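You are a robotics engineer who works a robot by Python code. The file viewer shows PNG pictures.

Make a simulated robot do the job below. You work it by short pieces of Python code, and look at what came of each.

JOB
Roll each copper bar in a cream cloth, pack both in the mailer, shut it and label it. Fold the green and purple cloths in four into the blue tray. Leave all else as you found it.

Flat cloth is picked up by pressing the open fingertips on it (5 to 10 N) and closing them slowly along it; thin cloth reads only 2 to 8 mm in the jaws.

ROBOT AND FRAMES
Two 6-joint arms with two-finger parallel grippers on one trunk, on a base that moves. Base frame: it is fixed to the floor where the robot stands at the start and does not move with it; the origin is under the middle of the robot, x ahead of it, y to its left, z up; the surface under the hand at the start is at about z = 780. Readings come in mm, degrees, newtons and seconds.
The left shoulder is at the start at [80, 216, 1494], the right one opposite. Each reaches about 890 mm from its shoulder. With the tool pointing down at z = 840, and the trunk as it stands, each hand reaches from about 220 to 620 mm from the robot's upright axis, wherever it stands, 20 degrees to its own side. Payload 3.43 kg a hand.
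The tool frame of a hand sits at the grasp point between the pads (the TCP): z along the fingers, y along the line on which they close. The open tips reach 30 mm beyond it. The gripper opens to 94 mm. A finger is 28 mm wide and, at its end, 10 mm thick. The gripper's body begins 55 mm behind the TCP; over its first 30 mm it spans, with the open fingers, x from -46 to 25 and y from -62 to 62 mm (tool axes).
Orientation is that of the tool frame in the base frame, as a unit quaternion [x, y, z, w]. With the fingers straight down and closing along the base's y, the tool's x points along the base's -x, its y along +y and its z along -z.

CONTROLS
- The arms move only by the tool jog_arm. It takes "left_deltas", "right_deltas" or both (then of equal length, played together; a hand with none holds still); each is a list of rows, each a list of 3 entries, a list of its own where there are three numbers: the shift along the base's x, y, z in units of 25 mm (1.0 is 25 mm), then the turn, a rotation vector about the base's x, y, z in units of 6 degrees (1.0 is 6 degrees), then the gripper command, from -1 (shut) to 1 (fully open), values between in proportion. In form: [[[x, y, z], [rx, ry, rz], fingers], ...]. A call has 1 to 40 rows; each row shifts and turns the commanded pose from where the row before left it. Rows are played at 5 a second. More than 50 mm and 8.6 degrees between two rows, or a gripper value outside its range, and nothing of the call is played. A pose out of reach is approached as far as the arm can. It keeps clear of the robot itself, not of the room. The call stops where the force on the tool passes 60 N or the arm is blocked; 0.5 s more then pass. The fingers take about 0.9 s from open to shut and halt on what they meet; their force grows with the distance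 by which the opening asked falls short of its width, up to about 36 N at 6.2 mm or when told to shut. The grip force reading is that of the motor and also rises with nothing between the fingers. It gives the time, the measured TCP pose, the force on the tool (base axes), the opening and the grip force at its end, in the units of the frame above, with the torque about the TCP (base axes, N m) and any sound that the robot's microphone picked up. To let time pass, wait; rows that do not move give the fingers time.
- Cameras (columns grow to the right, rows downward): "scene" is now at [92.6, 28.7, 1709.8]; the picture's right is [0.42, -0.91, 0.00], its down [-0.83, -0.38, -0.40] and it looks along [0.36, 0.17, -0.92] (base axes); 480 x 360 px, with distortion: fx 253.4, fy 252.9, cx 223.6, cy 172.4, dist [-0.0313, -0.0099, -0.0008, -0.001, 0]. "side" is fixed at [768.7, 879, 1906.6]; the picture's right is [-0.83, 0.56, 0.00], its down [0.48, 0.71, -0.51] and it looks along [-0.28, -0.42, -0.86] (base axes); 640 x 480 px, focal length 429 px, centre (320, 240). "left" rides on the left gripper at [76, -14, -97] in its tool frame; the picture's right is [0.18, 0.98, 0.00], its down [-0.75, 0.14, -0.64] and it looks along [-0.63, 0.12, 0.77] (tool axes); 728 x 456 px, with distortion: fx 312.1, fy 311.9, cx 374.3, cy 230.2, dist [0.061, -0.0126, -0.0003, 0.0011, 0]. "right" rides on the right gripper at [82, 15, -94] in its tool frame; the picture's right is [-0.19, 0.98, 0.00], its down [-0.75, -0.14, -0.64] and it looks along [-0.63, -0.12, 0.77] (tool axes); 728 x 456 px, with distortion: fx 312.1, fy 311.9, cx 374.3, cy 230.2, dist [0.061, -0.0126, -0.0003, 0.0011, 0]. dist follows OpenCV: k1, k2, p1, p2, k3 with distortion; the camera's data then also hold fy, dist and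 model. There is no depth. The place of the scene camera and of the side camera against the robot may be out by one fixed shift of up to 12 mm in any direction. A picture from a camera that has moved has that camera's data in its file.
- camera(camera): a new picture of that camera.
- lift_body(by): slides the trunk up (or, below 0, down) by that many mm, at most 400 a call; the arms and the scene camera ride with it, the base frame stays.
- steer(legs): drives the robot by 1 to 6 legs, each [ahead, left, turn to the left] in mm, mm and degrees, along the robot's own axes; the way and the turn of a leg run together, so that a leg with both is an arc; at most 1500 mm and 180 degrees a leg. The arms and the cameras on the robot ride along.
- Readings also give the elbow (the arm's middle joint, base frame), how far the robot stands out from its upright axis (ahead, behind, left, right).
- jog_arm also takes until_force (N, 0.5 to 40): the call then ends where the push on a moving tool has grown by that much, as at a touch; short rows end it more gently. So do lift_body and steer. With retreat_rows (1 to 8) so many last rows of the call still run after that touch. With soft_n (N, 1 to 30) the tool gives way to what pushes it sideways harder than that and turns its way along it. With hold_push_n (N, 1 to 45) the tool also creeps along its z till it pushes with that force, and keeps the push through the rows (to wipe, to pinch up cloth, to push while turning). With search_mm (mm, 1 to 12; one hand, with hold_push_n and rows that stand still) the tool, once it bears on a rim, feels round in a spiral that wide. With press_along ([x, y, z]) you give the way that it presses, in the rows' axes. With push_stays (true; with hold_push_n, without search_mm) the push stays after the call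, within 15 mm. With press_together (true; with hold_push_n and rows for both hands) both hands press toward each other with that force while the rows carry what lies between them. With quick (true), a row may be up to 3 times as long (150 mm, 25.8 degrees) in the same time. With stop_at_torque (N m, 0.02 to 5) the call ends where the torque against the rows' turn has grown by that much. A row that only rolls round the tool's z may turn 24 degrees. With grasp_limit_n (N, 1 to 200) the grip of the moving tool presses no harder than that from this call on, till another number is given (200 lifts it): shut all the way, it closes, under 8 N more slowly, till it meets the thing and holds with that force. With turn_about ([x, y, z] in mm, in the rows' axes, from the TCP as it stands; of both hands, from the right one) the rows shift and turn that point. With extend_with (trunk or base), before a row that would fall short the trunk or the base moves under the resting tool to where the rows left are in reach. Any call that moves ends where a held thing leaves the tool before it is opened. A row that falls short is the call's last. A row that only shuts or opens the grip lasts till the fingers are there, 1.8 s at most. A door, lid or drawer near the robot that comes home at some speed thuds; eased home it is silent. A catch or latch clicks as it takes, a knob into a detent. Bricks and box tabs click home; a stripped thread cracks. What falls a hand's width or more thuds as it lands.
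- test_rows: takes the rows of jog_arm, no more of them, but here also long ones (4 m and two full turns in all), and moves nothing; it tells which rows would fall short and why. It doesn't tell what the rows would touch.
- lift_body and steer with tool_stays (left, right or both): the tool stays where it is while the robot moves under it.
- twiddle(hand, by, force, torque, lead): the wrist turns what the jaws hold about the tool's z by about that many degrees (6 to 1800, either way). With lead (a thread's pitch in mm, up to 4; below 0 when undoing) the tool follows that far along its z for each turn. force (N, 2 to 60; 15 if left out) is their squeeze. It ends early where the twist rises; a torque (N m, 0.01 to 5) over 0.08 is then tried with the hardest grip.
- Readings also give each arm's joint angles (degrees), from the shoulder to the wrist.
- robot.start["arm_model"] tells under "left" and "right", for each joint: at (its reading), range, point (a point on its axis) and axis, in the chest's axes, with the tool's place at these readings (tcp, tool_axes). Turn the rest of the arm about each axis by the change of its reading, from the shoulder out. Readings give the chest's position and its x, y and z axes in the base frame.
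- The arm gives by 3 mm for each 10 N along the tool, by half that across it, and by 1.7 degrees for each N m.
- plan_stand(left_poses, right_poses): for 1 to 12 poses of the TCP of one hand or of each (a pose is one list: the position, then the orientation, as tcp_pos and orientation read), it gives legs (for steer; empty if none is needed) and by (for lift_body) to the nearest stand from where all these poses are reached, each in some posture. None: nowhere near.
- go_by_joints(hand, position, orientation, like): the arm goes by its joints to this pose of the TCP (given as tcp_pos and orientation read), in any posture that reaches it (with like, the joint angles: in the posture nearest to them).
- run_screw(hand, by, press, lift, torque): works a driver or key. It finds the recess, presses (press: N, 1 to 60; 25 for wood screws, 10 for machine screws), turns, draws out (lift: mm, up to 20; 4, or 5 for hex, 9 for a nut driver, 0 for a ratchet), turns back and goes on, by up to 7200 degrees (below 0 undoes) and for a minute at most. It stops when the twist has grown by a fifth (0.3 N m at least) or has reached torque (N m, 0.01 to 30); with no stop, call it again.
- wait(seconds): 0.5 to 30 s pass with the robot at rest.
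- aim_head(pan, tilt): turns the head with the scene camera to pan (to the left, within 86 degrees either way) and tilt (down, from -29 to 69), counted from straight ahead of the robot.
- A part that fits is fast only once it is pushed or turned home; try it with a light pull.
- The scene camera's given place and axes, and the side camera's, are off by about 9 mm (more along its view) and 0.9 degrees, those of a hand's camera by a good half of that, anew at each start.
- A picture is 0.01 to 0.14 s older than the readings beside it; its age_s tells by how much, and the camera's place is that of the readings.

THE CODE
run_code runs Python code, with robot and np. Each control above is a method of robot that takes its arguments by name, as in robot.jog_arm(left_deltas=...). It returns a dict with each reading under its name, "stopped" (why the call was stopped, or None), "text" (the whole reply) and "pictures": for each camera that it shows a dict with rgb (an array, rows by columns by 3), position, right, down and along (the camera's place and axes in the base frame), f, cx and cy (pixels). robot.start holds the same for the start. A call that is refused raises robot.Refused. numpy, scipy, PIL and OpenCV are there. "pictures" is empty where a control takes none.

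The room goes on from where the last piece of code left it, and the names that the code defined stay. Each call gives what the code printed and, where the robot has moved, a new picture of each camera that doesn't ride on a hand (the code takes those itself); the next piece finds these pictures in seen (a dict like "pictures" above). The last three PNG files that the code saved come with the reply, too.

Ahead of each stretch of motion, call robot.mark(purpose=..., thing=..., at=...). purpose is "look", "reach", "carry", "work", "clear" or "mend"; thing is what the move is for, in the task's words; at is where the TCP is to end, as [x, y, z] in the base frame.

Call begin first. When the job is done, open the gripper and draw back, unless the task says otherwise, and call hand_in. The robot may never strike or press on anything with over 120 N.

Request:
begin()

```text
The code runs in /workdir/runs/start0.
time_s: 0.0
left_tcp_pos: [302.8, 347.2, 1018.7]
left_orientation: [0.0, 1.0, 0.0, 0.0]
left_contact_force: [0.0, 0.0, 0.0]
left_ft_torque: [0.0, 0.0, 0.0]
left_opening: 93.9
left_finger_force: 0.0
left_joint angles: [30.6, -13.4, 0.0, 126.6, 0.0, -113.1, -30.5]
left_elbow: [39.0, 191.0, 1133.0]
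right_tcp_pos: [529.7, 47.0, 1046.5]
right_orientation: [-0.001, 1.0, 0.0, 0.002]
right_contact_force: [0.0, 0.0, 0.0]
right_ft_torque: [0.0, 0.0, 0.0]
right_opening: 93.9
right_finger_force: 0.1
right_joint angles: [-30.3, 28.5, 0.0, 78.6, -0.1, -107.0, 30.2]
right_elbow: [257.0, -112.0, 1194.0]
trunk travel left (down, up): [-826.0, 14.0]
robot x, y, heading: [2.9, -1.1, 0.2]
stands out: [580.0, 330.0, 410.0, 310.0]
chest position: [0.3, 0.1, 1494.1]
chest axes: [[1.0, 0.0, -0.0002], [0.0, 1.0, -0.0001], [0.0002, 0.0001, 1.0]]
head pan, tilt: [24.6, 66.6]
at 0 s; pictures: scene, side
```

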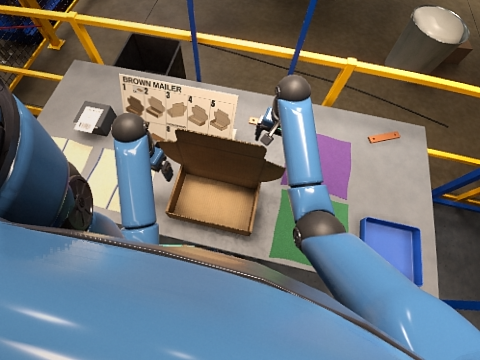

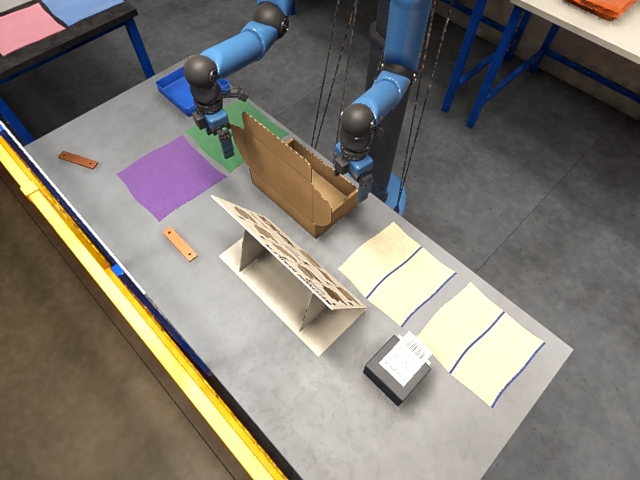

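```python
import cv2, json
from PIL import Image
print(robot.start.keys())
print(robot.start['text'] if 'text' in robot.start else '')
print(robot.start['arm_model'])
P={}
for c in ['scene','side','left','right']:
    r=robot.camera(camera=c)
    P[c]=r['pictures'][c]
    print(c,{k:v for k,v in P[c].items() if k!='rgb'})
def save(p,name,s=2,box=None):
    im=p['rgb'] if isinstance(p,dict) else p
    if box: im=im[box[1]:box[3],box[0]:box[2]]
    im=cv2.resize(im,None,fx=s,fy=s,interpolation=cv2.INTER_CUBIC)
    Image.fromarray(im).save(name)
save(P['scene'],'scene.png',3)
save(P['left'],'left.png',2)
save(P['right'],'right.png',2)
```

```text
dict_keys(['stopped', 'text', 'time_s', 'left_tcp_pos', 'left_orientation', 'left_contact_force', 'left_ft_torque', 'left_opening', 'left_finger_force', 'left_joint angles', 'left_elbow', 'right_tcp_pos', 'right_orientation', 'right_contact_force', 'right_ft_torque', 'right_opening', 'right_finger_force', 'right_joint angles', 'right_elbow', 'trunk travel left (down, up)', 'robot x, y, heading', 'stands out', 'chest position', 'chest axes', 'head pan, tilt', 'pictures', 'arm_model'])
time_s: 0.0
left_tcp_pos: [302.8, 347.2, 1018.7]
left_orientation: [0.0, 1.0, 0.0, 0.0]
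left_contact_force: [0.0, 0.0, 0.0]
left_ft_torque: [0.0, 0.0, 0.0]
left_opening: 93.9
left_finger_force: 0.0
left_joint angles: [30.6, -13.4, 0.0, 126.6, 0.0, -113.1, -30.5]
left_elbow: [39.0, 191.0, 1133.0]
right_tcp_pos: [529.7, 47.0, 1046.5]
right_orientation: [-0.001, 1.0, 0.0, 0.002]
right_contact_force: [0.0, 0.0, 0.0]
right_ft_torque: [0.0, 0.0, 0.0]
right_opening: 93.9
right_finger_force: 0.1
right_joint angles: [-30.3, 28.5, 0.0, 78.6, -0.1, -107.0, 30.2]
right_elbow: [257.0, -112.0, 1194.0]
trunk travel left (down, up): [-826.0, 14.0]
robot x, y, heading: [2.9, -1.1, 0.2]
stands out: [580.0, 330.0, 410.0, 310.0]
chest position: [0.3, 0.1, 1494.1]
chest axes: [[1.0, 0.0, -0.0002], [0.0, 1.0, -0.0001], [0.0002, 0.0001, 1.0]]
head pan, tilt: [24.6, 66.6]
{'left': {'at': [30.59, -13.41, 0.0, 126.56, 0.03, -113.12, -30.54], 'range': [[-107.0, 107.0], [-66.0, 124.0], [0.0, 0.0], [2.0, 147.0], [-164.0, 164.0], [-115.0, 115.0], [-172.0, 172.0]], 'point': [[79.7, 215.5, 102.1], [79.7, 215.5, 0.2], [58.0, 202.7, -105.5], [38.4, 191.1, -360.9], [131.4, 246.0, -355.0], [302.3, 347.1, -270.1], [302.3, 347.1, -340.1]], 'axis': [[-0.0002, -0.0001, 1.0], [0.5089, -0.8608, 0.0], [0.0, 0.0, 0.0], [0.5089, -0.8608, 0.0], [-0.7915, -0.4679, -0.3932], [0.5087, -0.8609, 0.0005], [-0.0008, 0.0001, 1.0]], 'slides': [False, False, False, False, False, False, False], 'tcp': [302.4, 347.1, -475.1], 'tool_axes': [[-1.0, -0.0006, -0.0008], [-0.0006, 1.0, -0.0001], [0.0008, -0.0001, -1.0]]}, 'right': {'at': [-30.31, 28.52, 0.0, 78.64, -0.08, -106.97, 30.17], 'range': [[-107.0, 107.0], [-66.0, 124.0], [0.0, 0.0], [2.0, 147.0], [-164.0, 164.0], [-115.0, 115.0], [-172.0, 172.0]], 'point': [[79.7, -215.8, 102.1], [79.7, -215.7, 0.2], [124.6, -189.5, -95.3], [257.2, -112.0, -300.5], [350.5, -57.4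, -305.9], [528.6, 46.7, -242.2], [528.8, 46.7, -312.2]], 'axis': [[0.0002, 0.0001, -1.0], [0.5048, -0.8633, 0.0], [0.0, 0.0, 0.0], [0.5048, -0.8633, 0.0], [0.8248, 0.4823, 0.2951], [0.5044, -0.8635, 0.0014], [0.0037, 0.0005, -1.0]], 'slides': [False, False, False, False, False, False, False], 'tcp': [529.3, 46.8, -447.2], 'tool_axes': [[-1.0, -0.0021, -0.0037], [-0.0021, 1.0, 0.0005], [0.0037, 0.0005, -1.0]]}}
scene {'position': array([  92.6,   28.7, 1709.8]), 'right': array([ 0.4164, -0.9092,  0.    ]), 'down': array([-0.8345, -0.3822, -0.3969]), 'along': array([ 0.3609,  0.1653, -0.9178]), 'f': 253.4, 'cx': 223.6, 'cy': 172.4, 'fy': 252.9, 'dist': array([-0.0313, -0.0099, -0.0008, -0.001 ,  0.    ]), 'model': 'radial', 'age_s': 0.051}
side {'position': array([ 768.7,  879. , 1906.6]), 'right': array([-0.8302,  0.5575,  0.    ]), 'down': array([ 0.4795,  0.7141, -0.5101]), 'along': array([-0.2844, -0.4235, -0.8601]), 'f': 428.8, 'cx': 320.0, 'cy': 240.0, 'age_s': 0.1}
left {'position': array([ 227.5,  333.8, 1115.2]), 'right': array([-0.184 ,  0.9829, -0.0013]), 'down': array([0.7541, 0.142 , 0.6412]), 'along': array([ 0.6304,  0.117 , -0.7674]), 'f': 312.1, 'cx': 374.3, 'cy': 230.2, 'fy': 311.9, 'dist': array([ 0.061 , -0.0126, -0.0003,  0.0011,  0.    ]), 'model': 'radial', 'age_s': 0.035}
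right {'position': array([ 446.6,   62.4, 1140.5]), 'right': array([1.841e-01, 9.829e-01, 1.000e-04]), 'down': array([ 0.7514, -0.1408,  0.6446]), 'along': array([ 0.6336, -0.1186, -0.7646]), 'f': 312.1, 'cx': 374.3, 'cy': 230.2, 'fy': 311.9, 'dist': array([ 0.061 , -0.0126, -0.0003,  0.0011,  0.    ]), 'model': 'radial', 'age_s': 0.035}
at 0 s; pictures: scene.png, left.png, right.png
```

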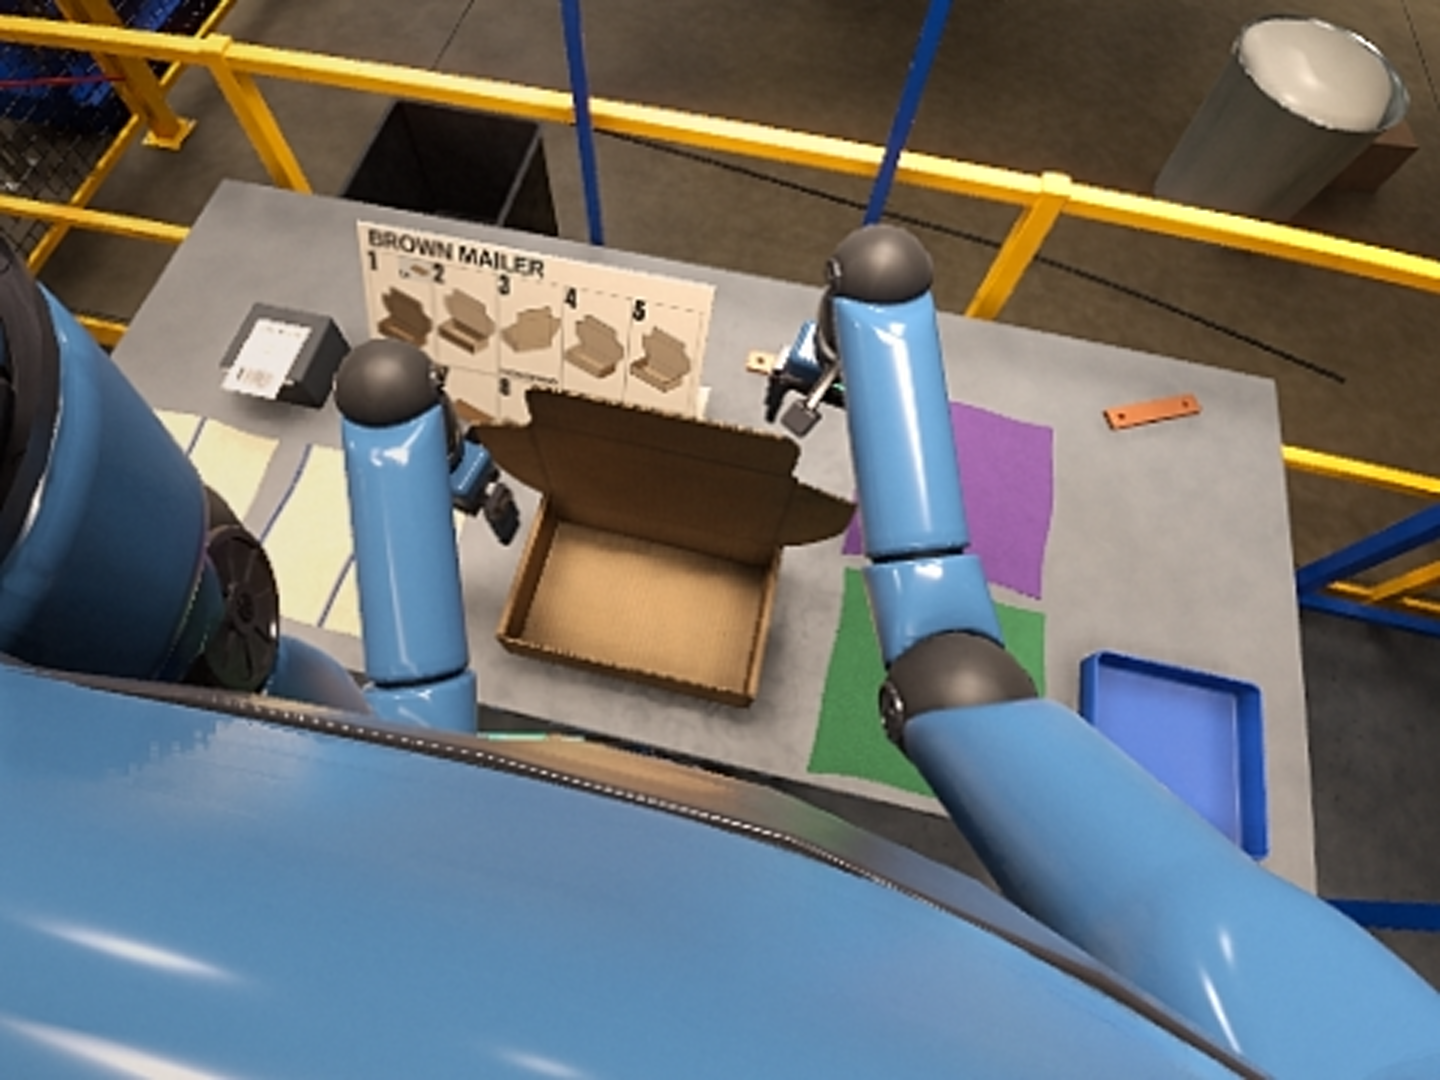

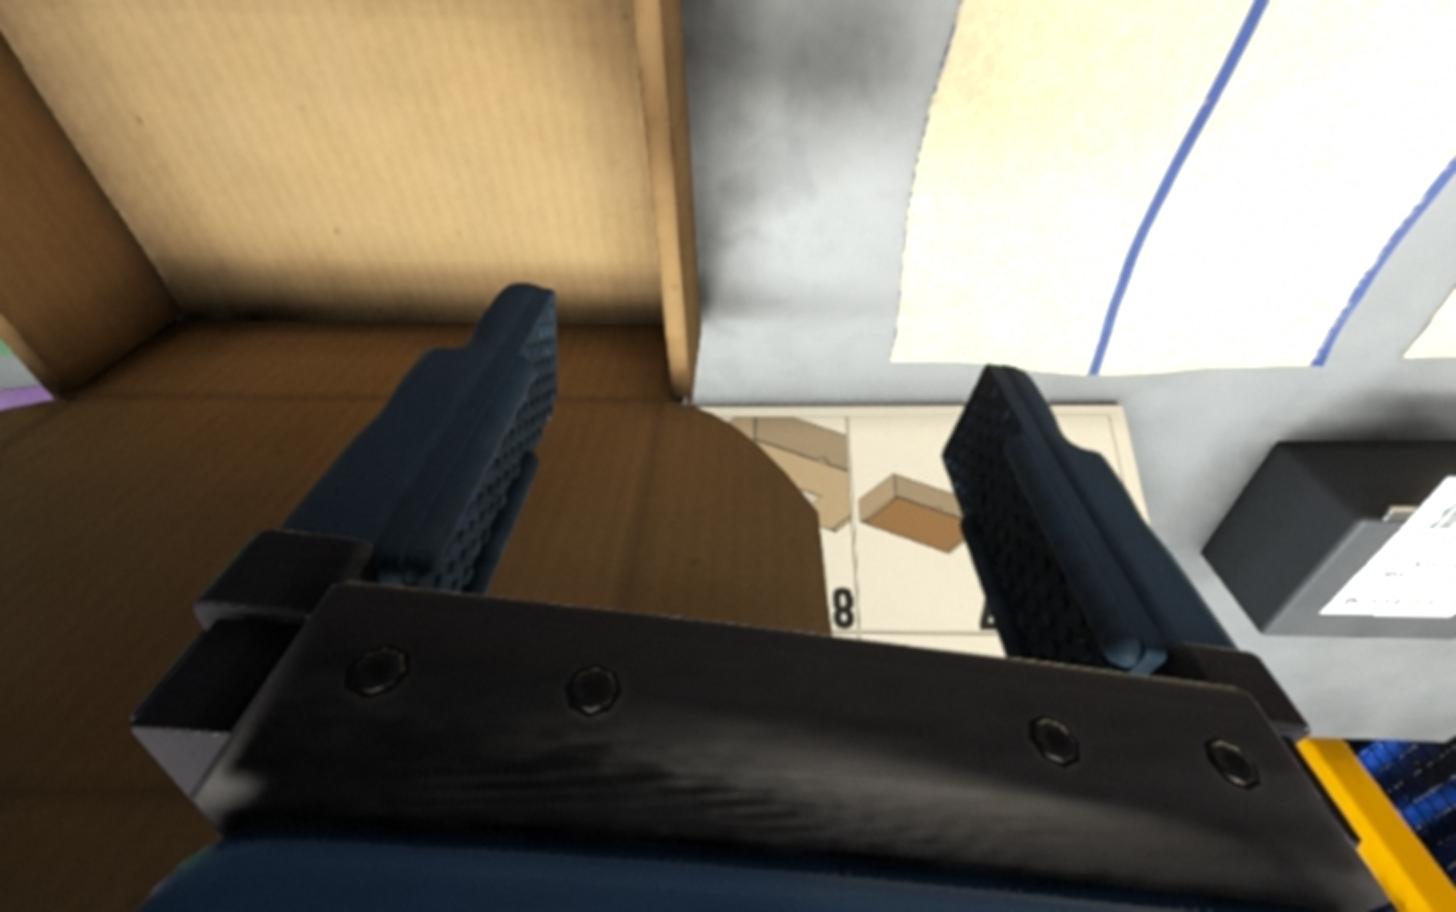

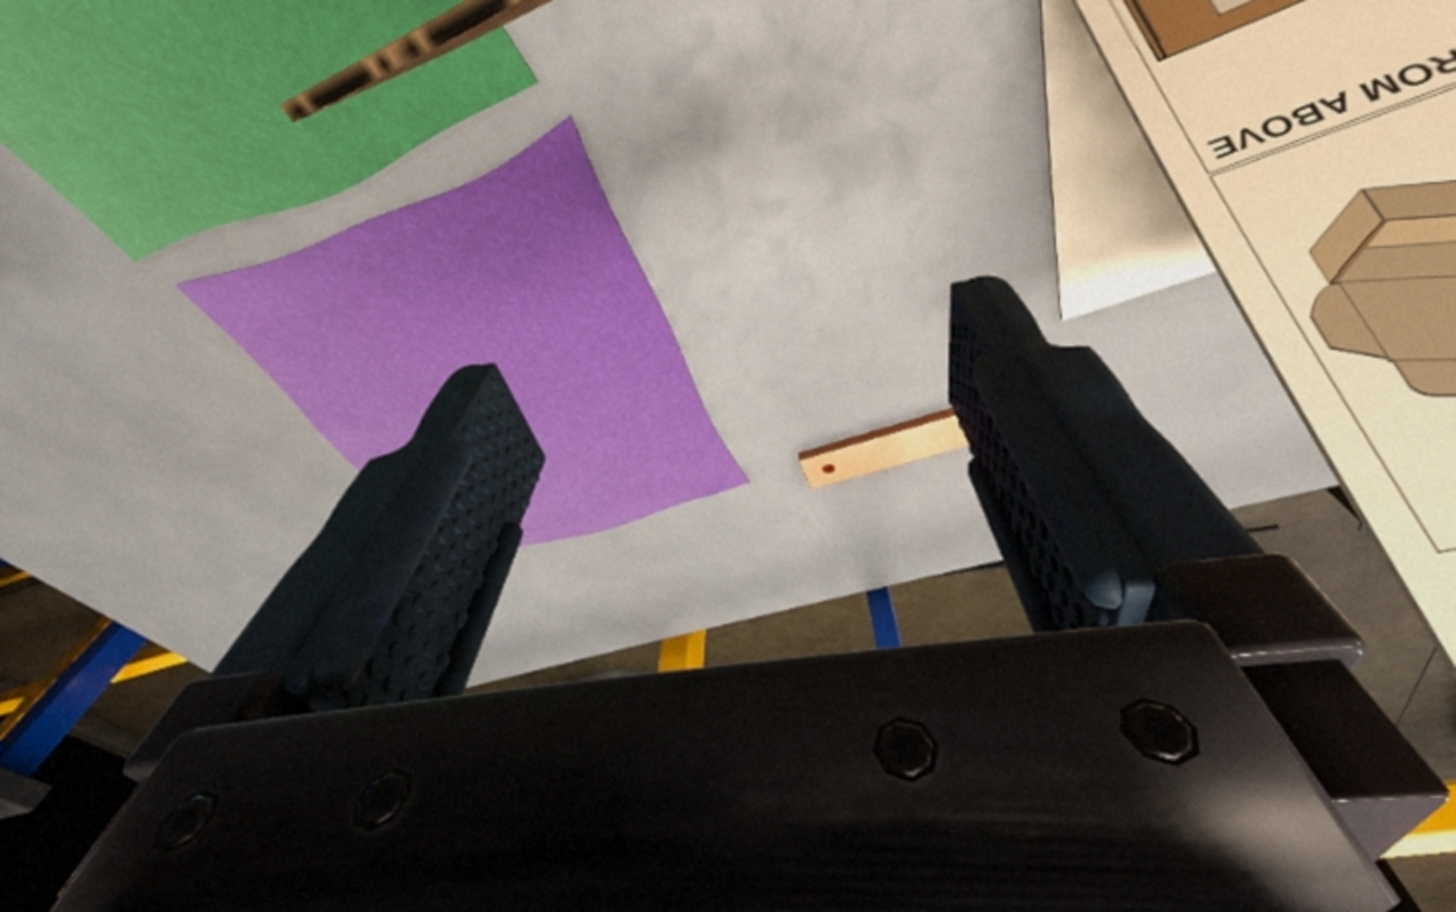

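```python
def K(p): return np.array([[p['f'],0,p['cx']],[0,p.get('fy',p['f']),p['cy']],[0,0,1]],float)
def D(p): return np.array(p.get('dist',np.zeros(5)),float)
def Rm(p): return np.array([p['right'],p['down'],p['along']],float)
def ray(p,uv):
    uv=np.array(uv,float).reshape(-1,1,2)
    n=cv2.undistortPoints(uv,K(p),D(p)).reshape(-1,2)
    d=np.c_[n,np.ones(len(n))]@Rm(p)
    return d/np.linalg.norm(d,axis=1)[:,None]
def onz(p,uv,z=780):
    d=ray(p,uv); o=np.array(p['position'],float)
    t=(z-o[2])/d[:,2]
    return (o+d*t[:,None]).squeeze()
def proj(p,X):
    X=np.array(X,float).reshape(-1,3)
    c=(X-np.array(p['position']))@Rm(p).T
    x=c[:,0]/c[:,2]; y=c[:,1]/c[:,2]
    k1,k2,p1,p2,k3=D(p); r2=x*x+y*y
    f=1+k1*r2+k2*r2**2+k3*r2**3
    u=x*f+2*p1*x*y+p2*(r2+2*x*x); v=y*f+p1*(r2+2*y*y)+2*p2*x*y
    out=np.c_[p['f']*u+p['cx'],p.get('fy',p['f'])*v+p['cy']]
    out[(c[:,2]<=1)|(r2>3.0)]=-1e4
    return out
def tri(obs):
    A=np.zeros((3,3));b=np.zeros(3)
    for p,uv in obs:
        d=ray(p,uv)[0];M=np.eye(3)-np.outer(d,d);A+=M;b+=M@np.array(p['position'])
    X=np.linalg.solve(A,b)
    return X,[np.round(proj(p,X)[0]-np.array(uv),1) for p,uv in obs]
def top(p,name,xr=(100,900),yr=(-600,1000),z=780,s=1.0,grid=50,pts=None):
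    # picture: up = +x, left = +y
    xs=np.arange(xr[1],xr[0],-1/s); ys=np.arange(yr[1],yr[0],-1/s)
    Y,X=np.meshgrid(ys,xs)
    uv=proj(p,np.c_[X.ravel(),Y.ravel(),np.full(X.size,z)]).reshape(X.shape+(2,)).astype(np.float32)
    im=cv2.remap(p['rgb'],uv[...,0],uv[...,1],cv2.INTER_CUBIC).copy()
    if grid:
        ov=im.copy()
        for x in range(int(np.ceil(xr[0]/grid)*grid),int(xr[1])+1,grid):
            r=int(round((xr[1]-x)*s)); cv2.line(ov,(0,r),(im.shape[1],r),(0,255,255),1)
        for y in range(int(np.ceil(yr[0]/grid)*grid),int(yr[1])+1,grid):
            c=int(round((yr[1]-y)*s)); cv2.line(ov,(c,0),(c,im.shape[0]),(0,255,255),1)
        im=cv2.addWeighted(ov,0.3,im,0.7,0)
        for x in range(int(np.ceil(xr[0]/grid)*grid),int(xr[1])+1,grid):
            r=int(round((xr[1]-x)*s)); cv2.putText(im,str(x),(2,r-2),0,0.45,(255,0,0),1)
        for y in range(int(np.ceil(yr[0]/grid)*grid),int(yr[1])+1,grid):
            c=int(round((yr[1]-y)*s)); cv2.putText(im,str(y),(c+2,12),0,0.4,(255,0,0),1)
    if pts is not None:
        for q in pts: cv2.circle(im,(int(round((yr[1]-q[1])*s)),int(round((xr[1]-q[0])*s))),3,(255,0,0),-1)
    if name: Image.fromarray(im).save(name)
    return im
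save(P['side'],'side.png',2.5)
top(P['side'],'top_side.png',xr=(50,1000),yr=(-650,1050))
top(P['scene'],'top_scene.png',xr=(50,1000),yr=(-650,1050))
```

```text
at 0 s; pictures: side.png, top_side.png, top_scene.png
```

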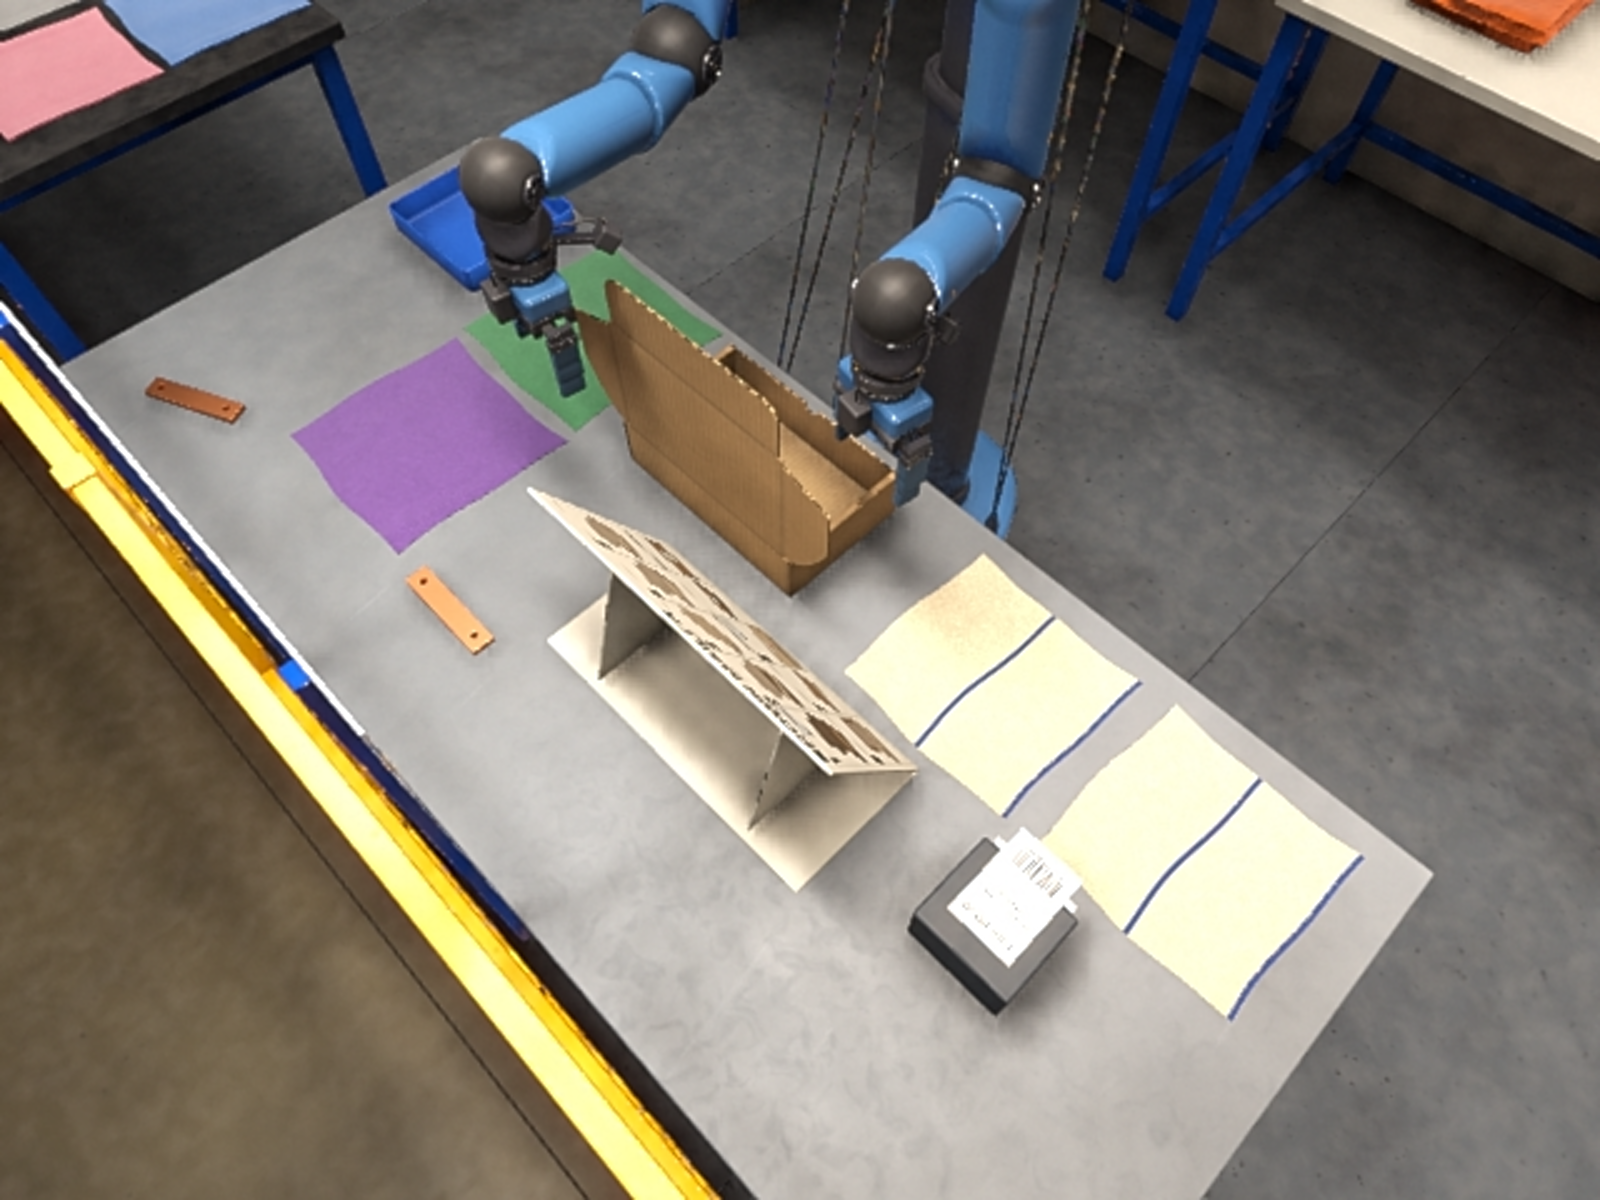

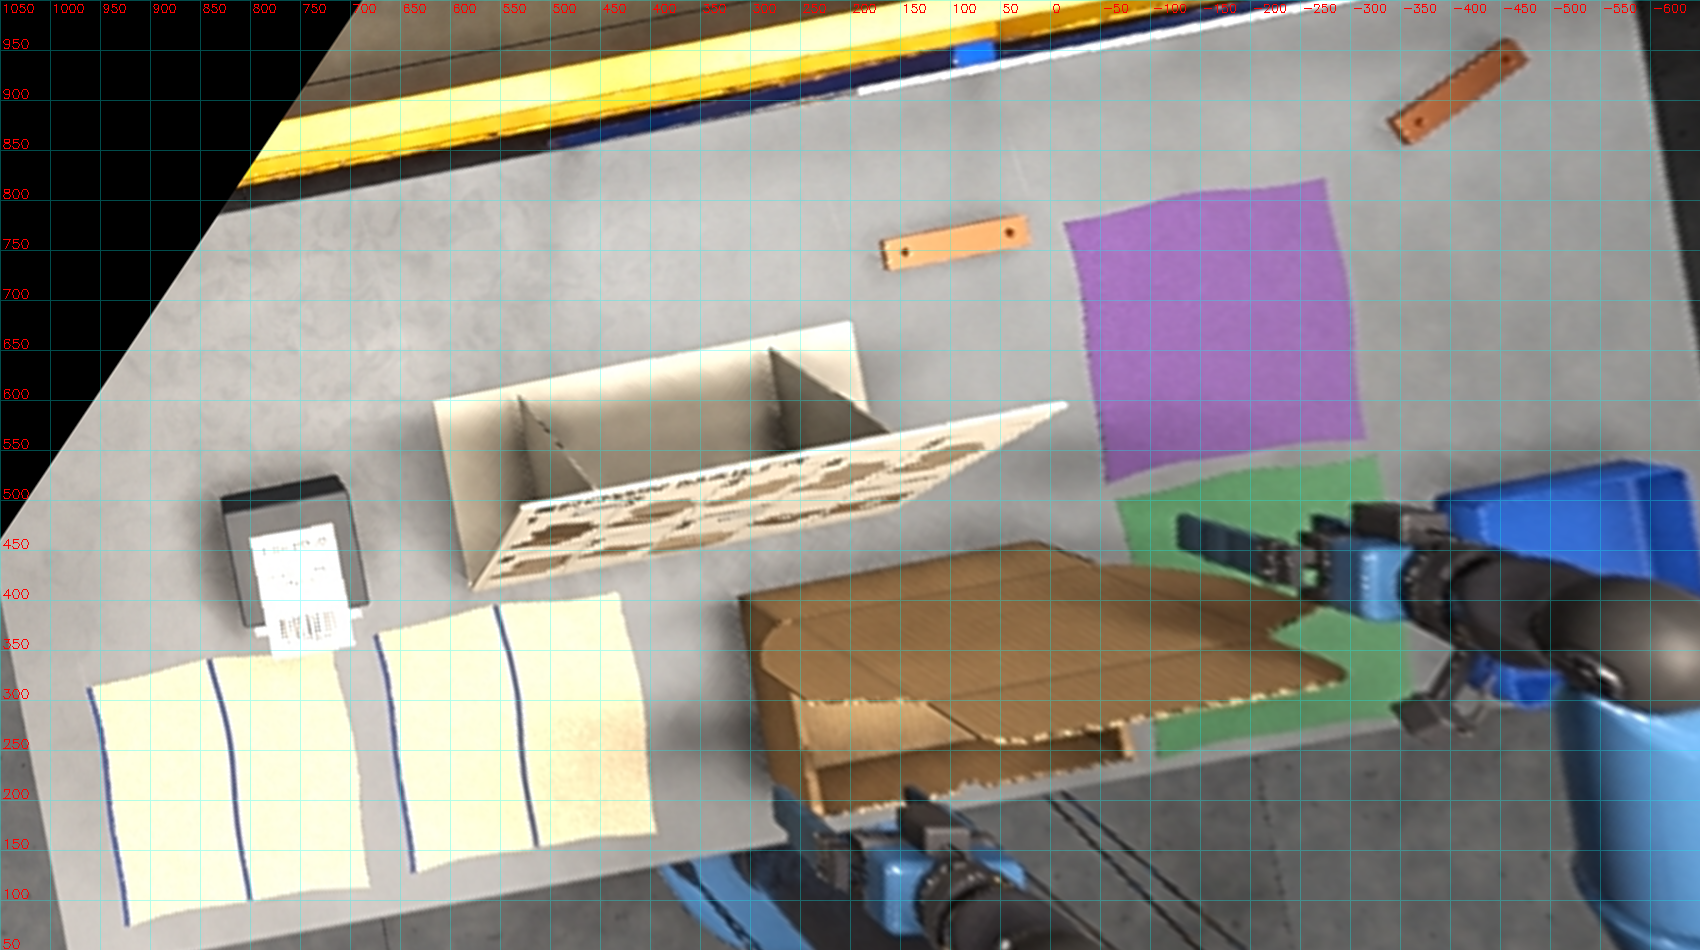

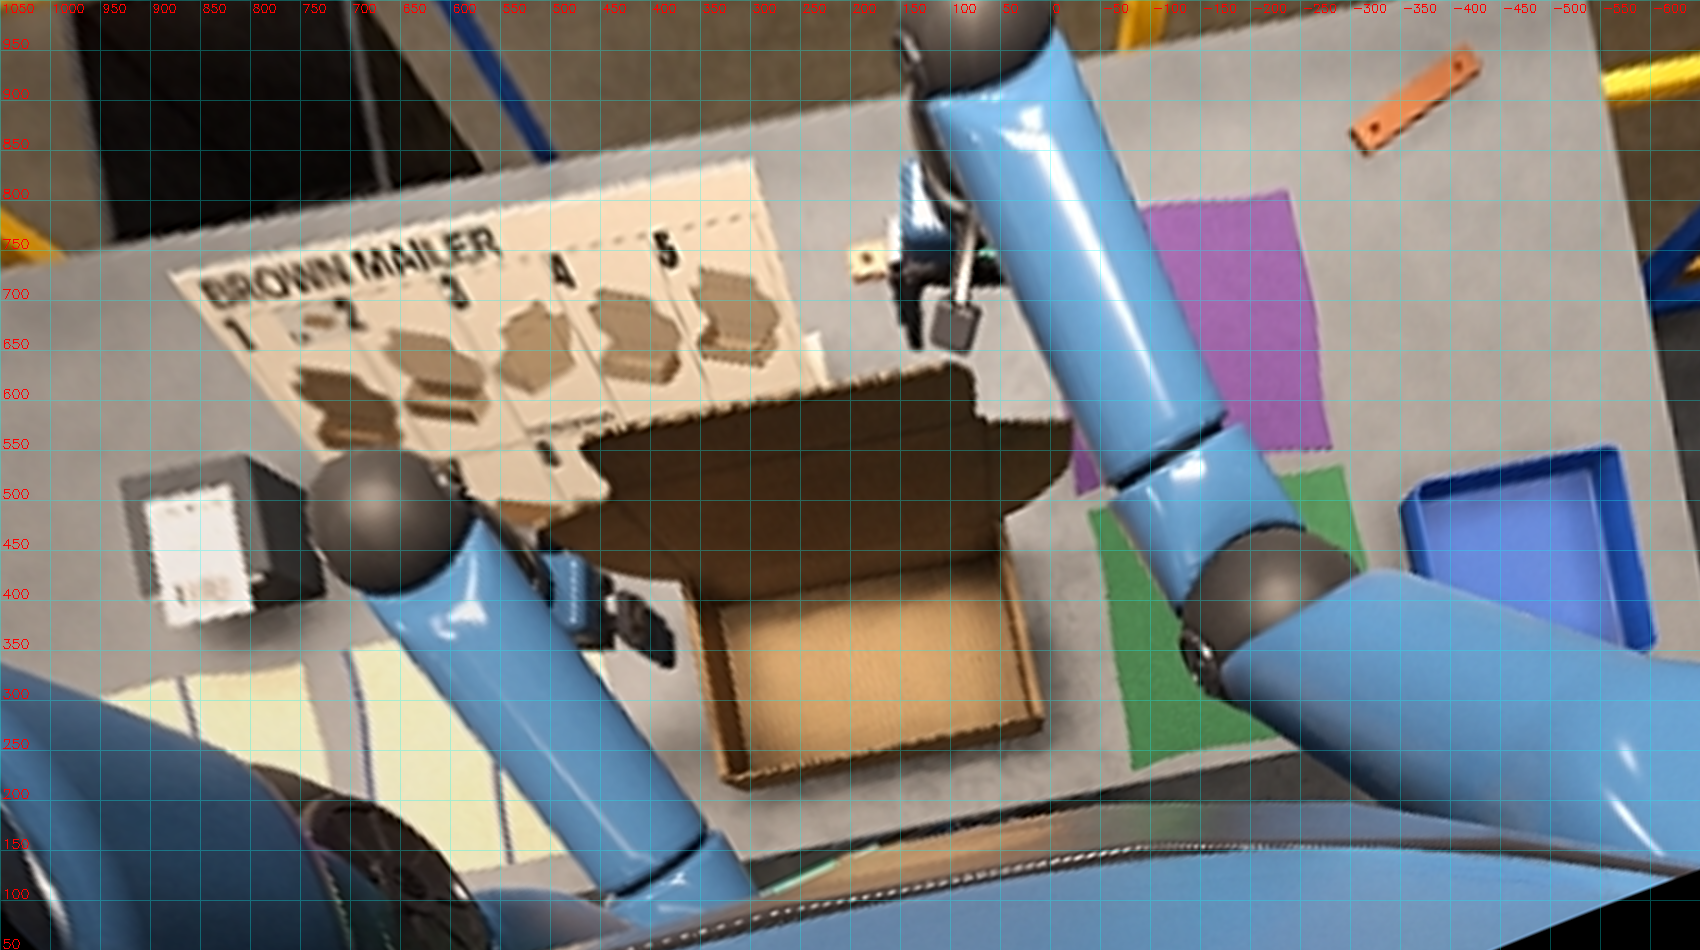

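```python
def avg(c,n=6):
    ps=[robot.camera(camera=c)['pictures'][c] for i in range(n)]
    p=dict(ps[-1]); p['rgb']=np.clip(np.mean([q['rgb'].astype(float) for q in ps],0)+.5,0,255).astype(np.uint8); return p
for c in ['scene','side','left','right']: P[c]=avg(c)
P0=dict(P)
def crop(p,name,box,s=6,step=10,pts=None,gamma=1.0):
    im=p['rgb'][box[1]:box[3],box[0]:box[2]]
    if gamma!=1: im=(255*(im/255.)**gamma).astype(np.uint8)
    im=cv2.resize(im,None,fx=s,fy=s,interpolation=cv2.INTER_CUBIC).copy()
    if step:
        for u in range(int(np.ceil(box[0]/step)*step),box[2],step):
            c=int((u-box[0]+.5)*s); cv2.line(im,(c,0),(c,8),(255,0,0),1); cv2.putText(im,str(u),(c-12,20),0,0.4,(255,0,0),1)
        for v in range(int(np.ceil(box[1]/step)*step),box[3],step):
            r=int((v-box[1]+.5)*s); cv2.line(im,(0,r),(8,r),(255,0,0),1); cv2.putText(im,str(v),(10,r+4),0,0.4,(255,0,0),1)
    if pts is not None:
        for u,v in pts: cv2.circle(im,(int((u-box[0]+.5)*s),int((v-box[1]+.5)*s)),3,(0,255,0),-1)
    if name: Image.fromarray(im).save(name)
    return im
crop(P['scene'],'a.png',(105,65,295,245),s=7,gamma=0.8)
crop(P['side'],'b.png',(180,90,400,260),s=7,gamma=0.8)
crop(P['side'],'c.png',(340,310,460,420),s=9)
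print(robot.wait.__doc__)
```

```text
None
at 0 s; pictures: a.png, b.png, c.png
```

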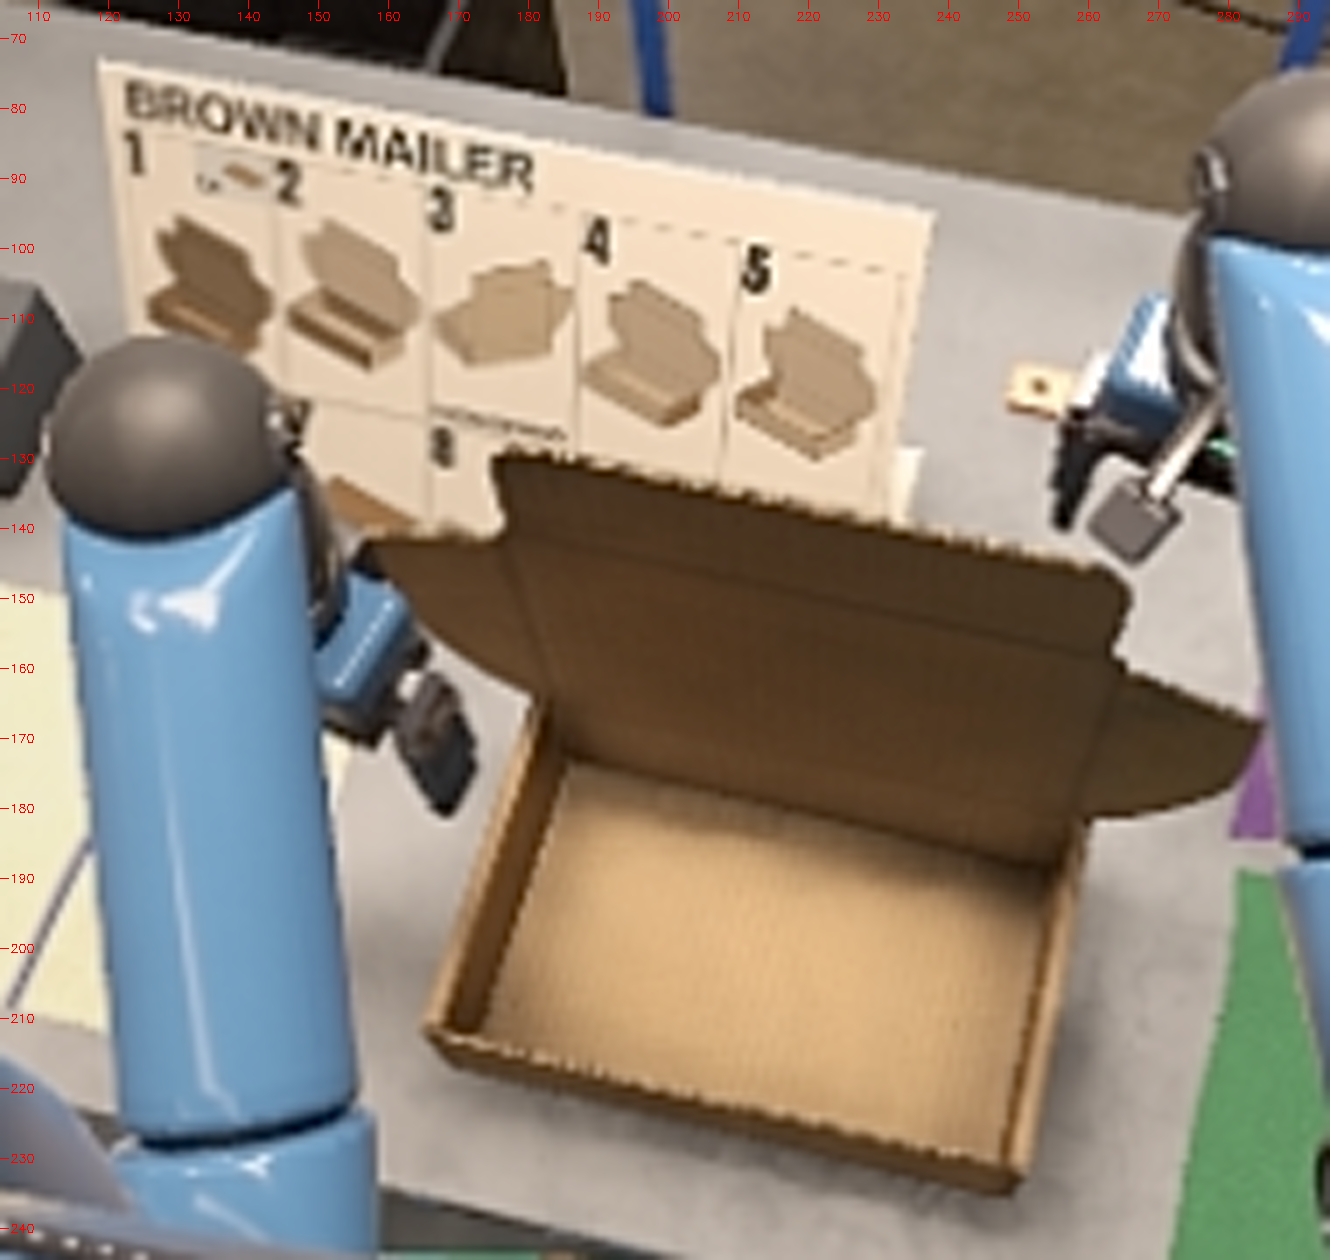

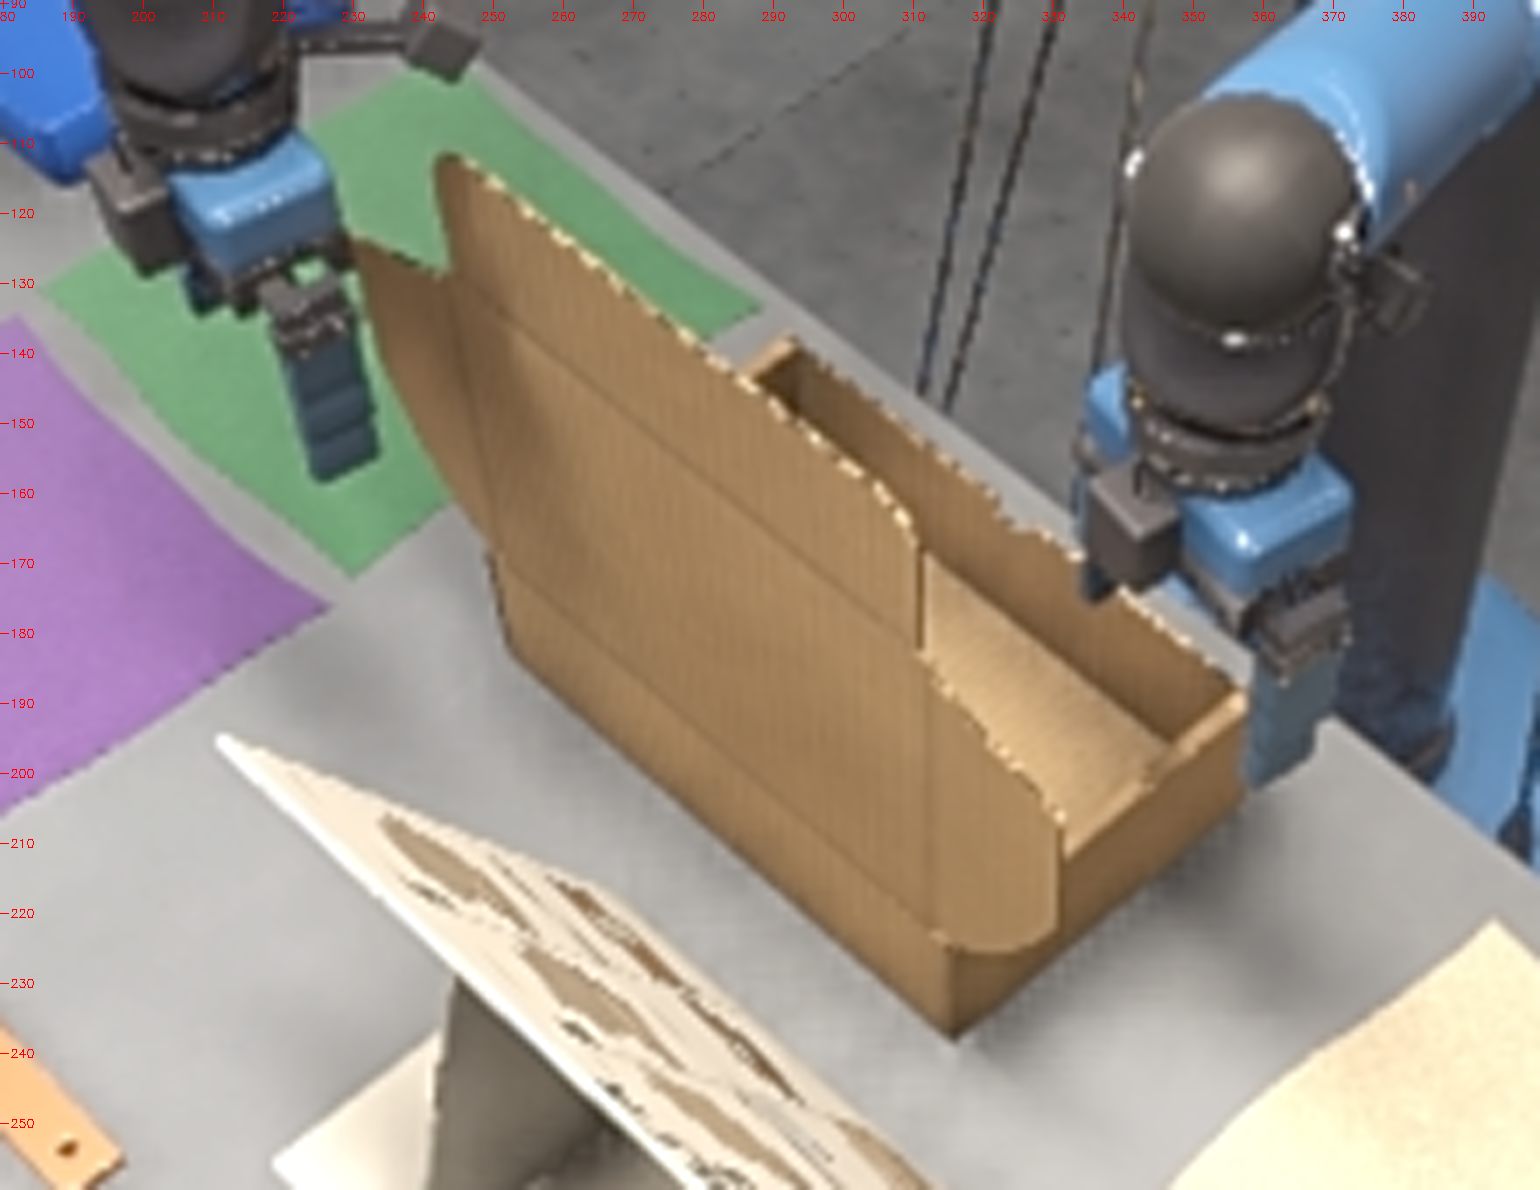

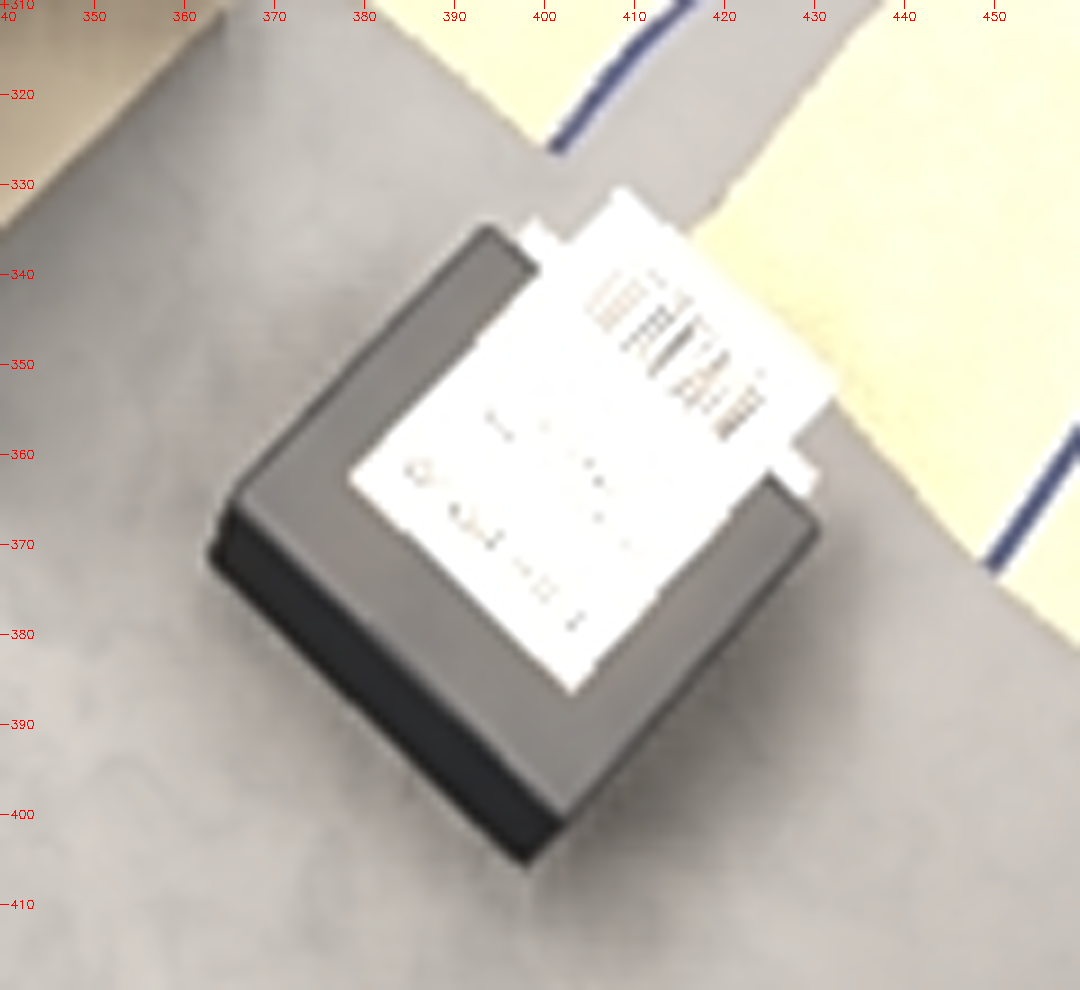

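```python
def patches(items,name,h=10,s=14,cols=5,gamma=0.9):
    tiles=[]
    for lab,p,(u,v) in items:
        im=p['rgb']; M=np.array([[1/s,0,u-h],[0,1/s,v-h]],float)
        t=cv2.warpAffine(im,M,(2*h*s,2*h*s),flags=cv2.INTER_CUBIC|cv2.WARP_INVERSE_MAP)
        t=(255*(t/255.)**gamma).astype(np.uint8).copy()
        c=h*s
        for k in range(-h,h+1,2):
            cv2.line(t,(c+k*s,0),(c+k*s,5),(255,0,0),1); cv2.line(t,(0,c+k*s),(5,c+k*s),(255,0,0),1)
        cv2.drawMarker(t,(c,c),(255,0,0),cv2.MARKER_CROSS,14,1)
        cv2.putText(t,f'{lab} {u:.1f},{v:.1f}',(8,22),0,0.5,(0,0,255),1)
        t[-1]=0;t[:,-1]=0
        tiles.append(t)
    while len(tiles)%cols: tiles.append(np.zeros_like(tiles[0]))
    im=np.vstack([np.hstack(tiles[i:i+cols]) for i in range(0,len(tiles),cols)])
    Image.fromarray(im).save(name)
F={'side':dict(PA=(226.7,176.4),PB=(182,134.6),PC=(115.8,174),PD=(159.3,220.7),GA=(288.8,133.6),GC=(185.5,130.8),GD=(230,172.2),
   b1r=(169,232),b1l=(189.2,253.4),b2r=(63.8,154.6),b2l=(89.8,162.8),c1FR=(337.5,268.3),c1FM=(366.5,298.3),c1FL=(401.2,326.5),c1NM=(421,246.5),c2FR=(416.5,335.5),c2FM=(449.6,373),
   cardTR=(210.5,195),cardTL=(332,309),baseFR=(218.4,255.7),labFR=(378.2,362.5),labFL=(403,386.5),labNL=(432.7,352.3),labNR=(408.4,330),boxNR=(292.5,137.5),boxNL=(357.5,188.7),wingL=(331,206),wingR=(229,123.2),tblFR=(25,146)),
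 'scene':dict(PA=(280.2,184.3),PB=(346.8,199.4),PC=(350.8,142.6),GA=(268.7,256.8),GC=(348,204.5),GD=(281.5,189),b1l=(253,119.5),b2r=(394.5,135),b2l=(373.5,138.5),c1FL=(102.5,147.5),c1NM=(106,208.5),c2FR=(92.5,146),c2FM=(68,139),
   cardTR=(238,95),cardTL=(118.5,73.3),baseFR=(236.2,128.8),labFR=(103,109),labFL=(86,105.5),labNL=(73,128.5),labNR=(91,133),boxNR=(251.3,232.3),boxNL=(165.2,211.3),wingL=(155.3,141.8),wingR=(285,167.7),tblFR=(424.5,126.5)),
 'right':dict(PA=(285.5,57.5),PB=(88,142.3),PD=(374.8,240.8),GC=(67,131),GD=(269,41),b1r=(413.7,234),baseFR=(530.5,160)),
 'left':dict(c1FR=(445,180),c1FM=(547,187),c1FL=(658.5,182.5),c2FR=(701.5,178.5),labFR=(660.5,306.8))}
patches([(k,P['side'],uv) for k,uv in F['side'].items()],'a.png',cols=6,h=8,s=16)
patches([(k,P['scene'],uv) for k,uv in F['scene'].items()],'b.png',cols=6,h=8,s=16)
patches([(k,P[c],uv) for c in ['right','left'] for k,uv in F[c].items()],'c.png',cols=6,h=8,s=16)
```

```text
at 0 s; pictures: a.png, b.png, c.png
```

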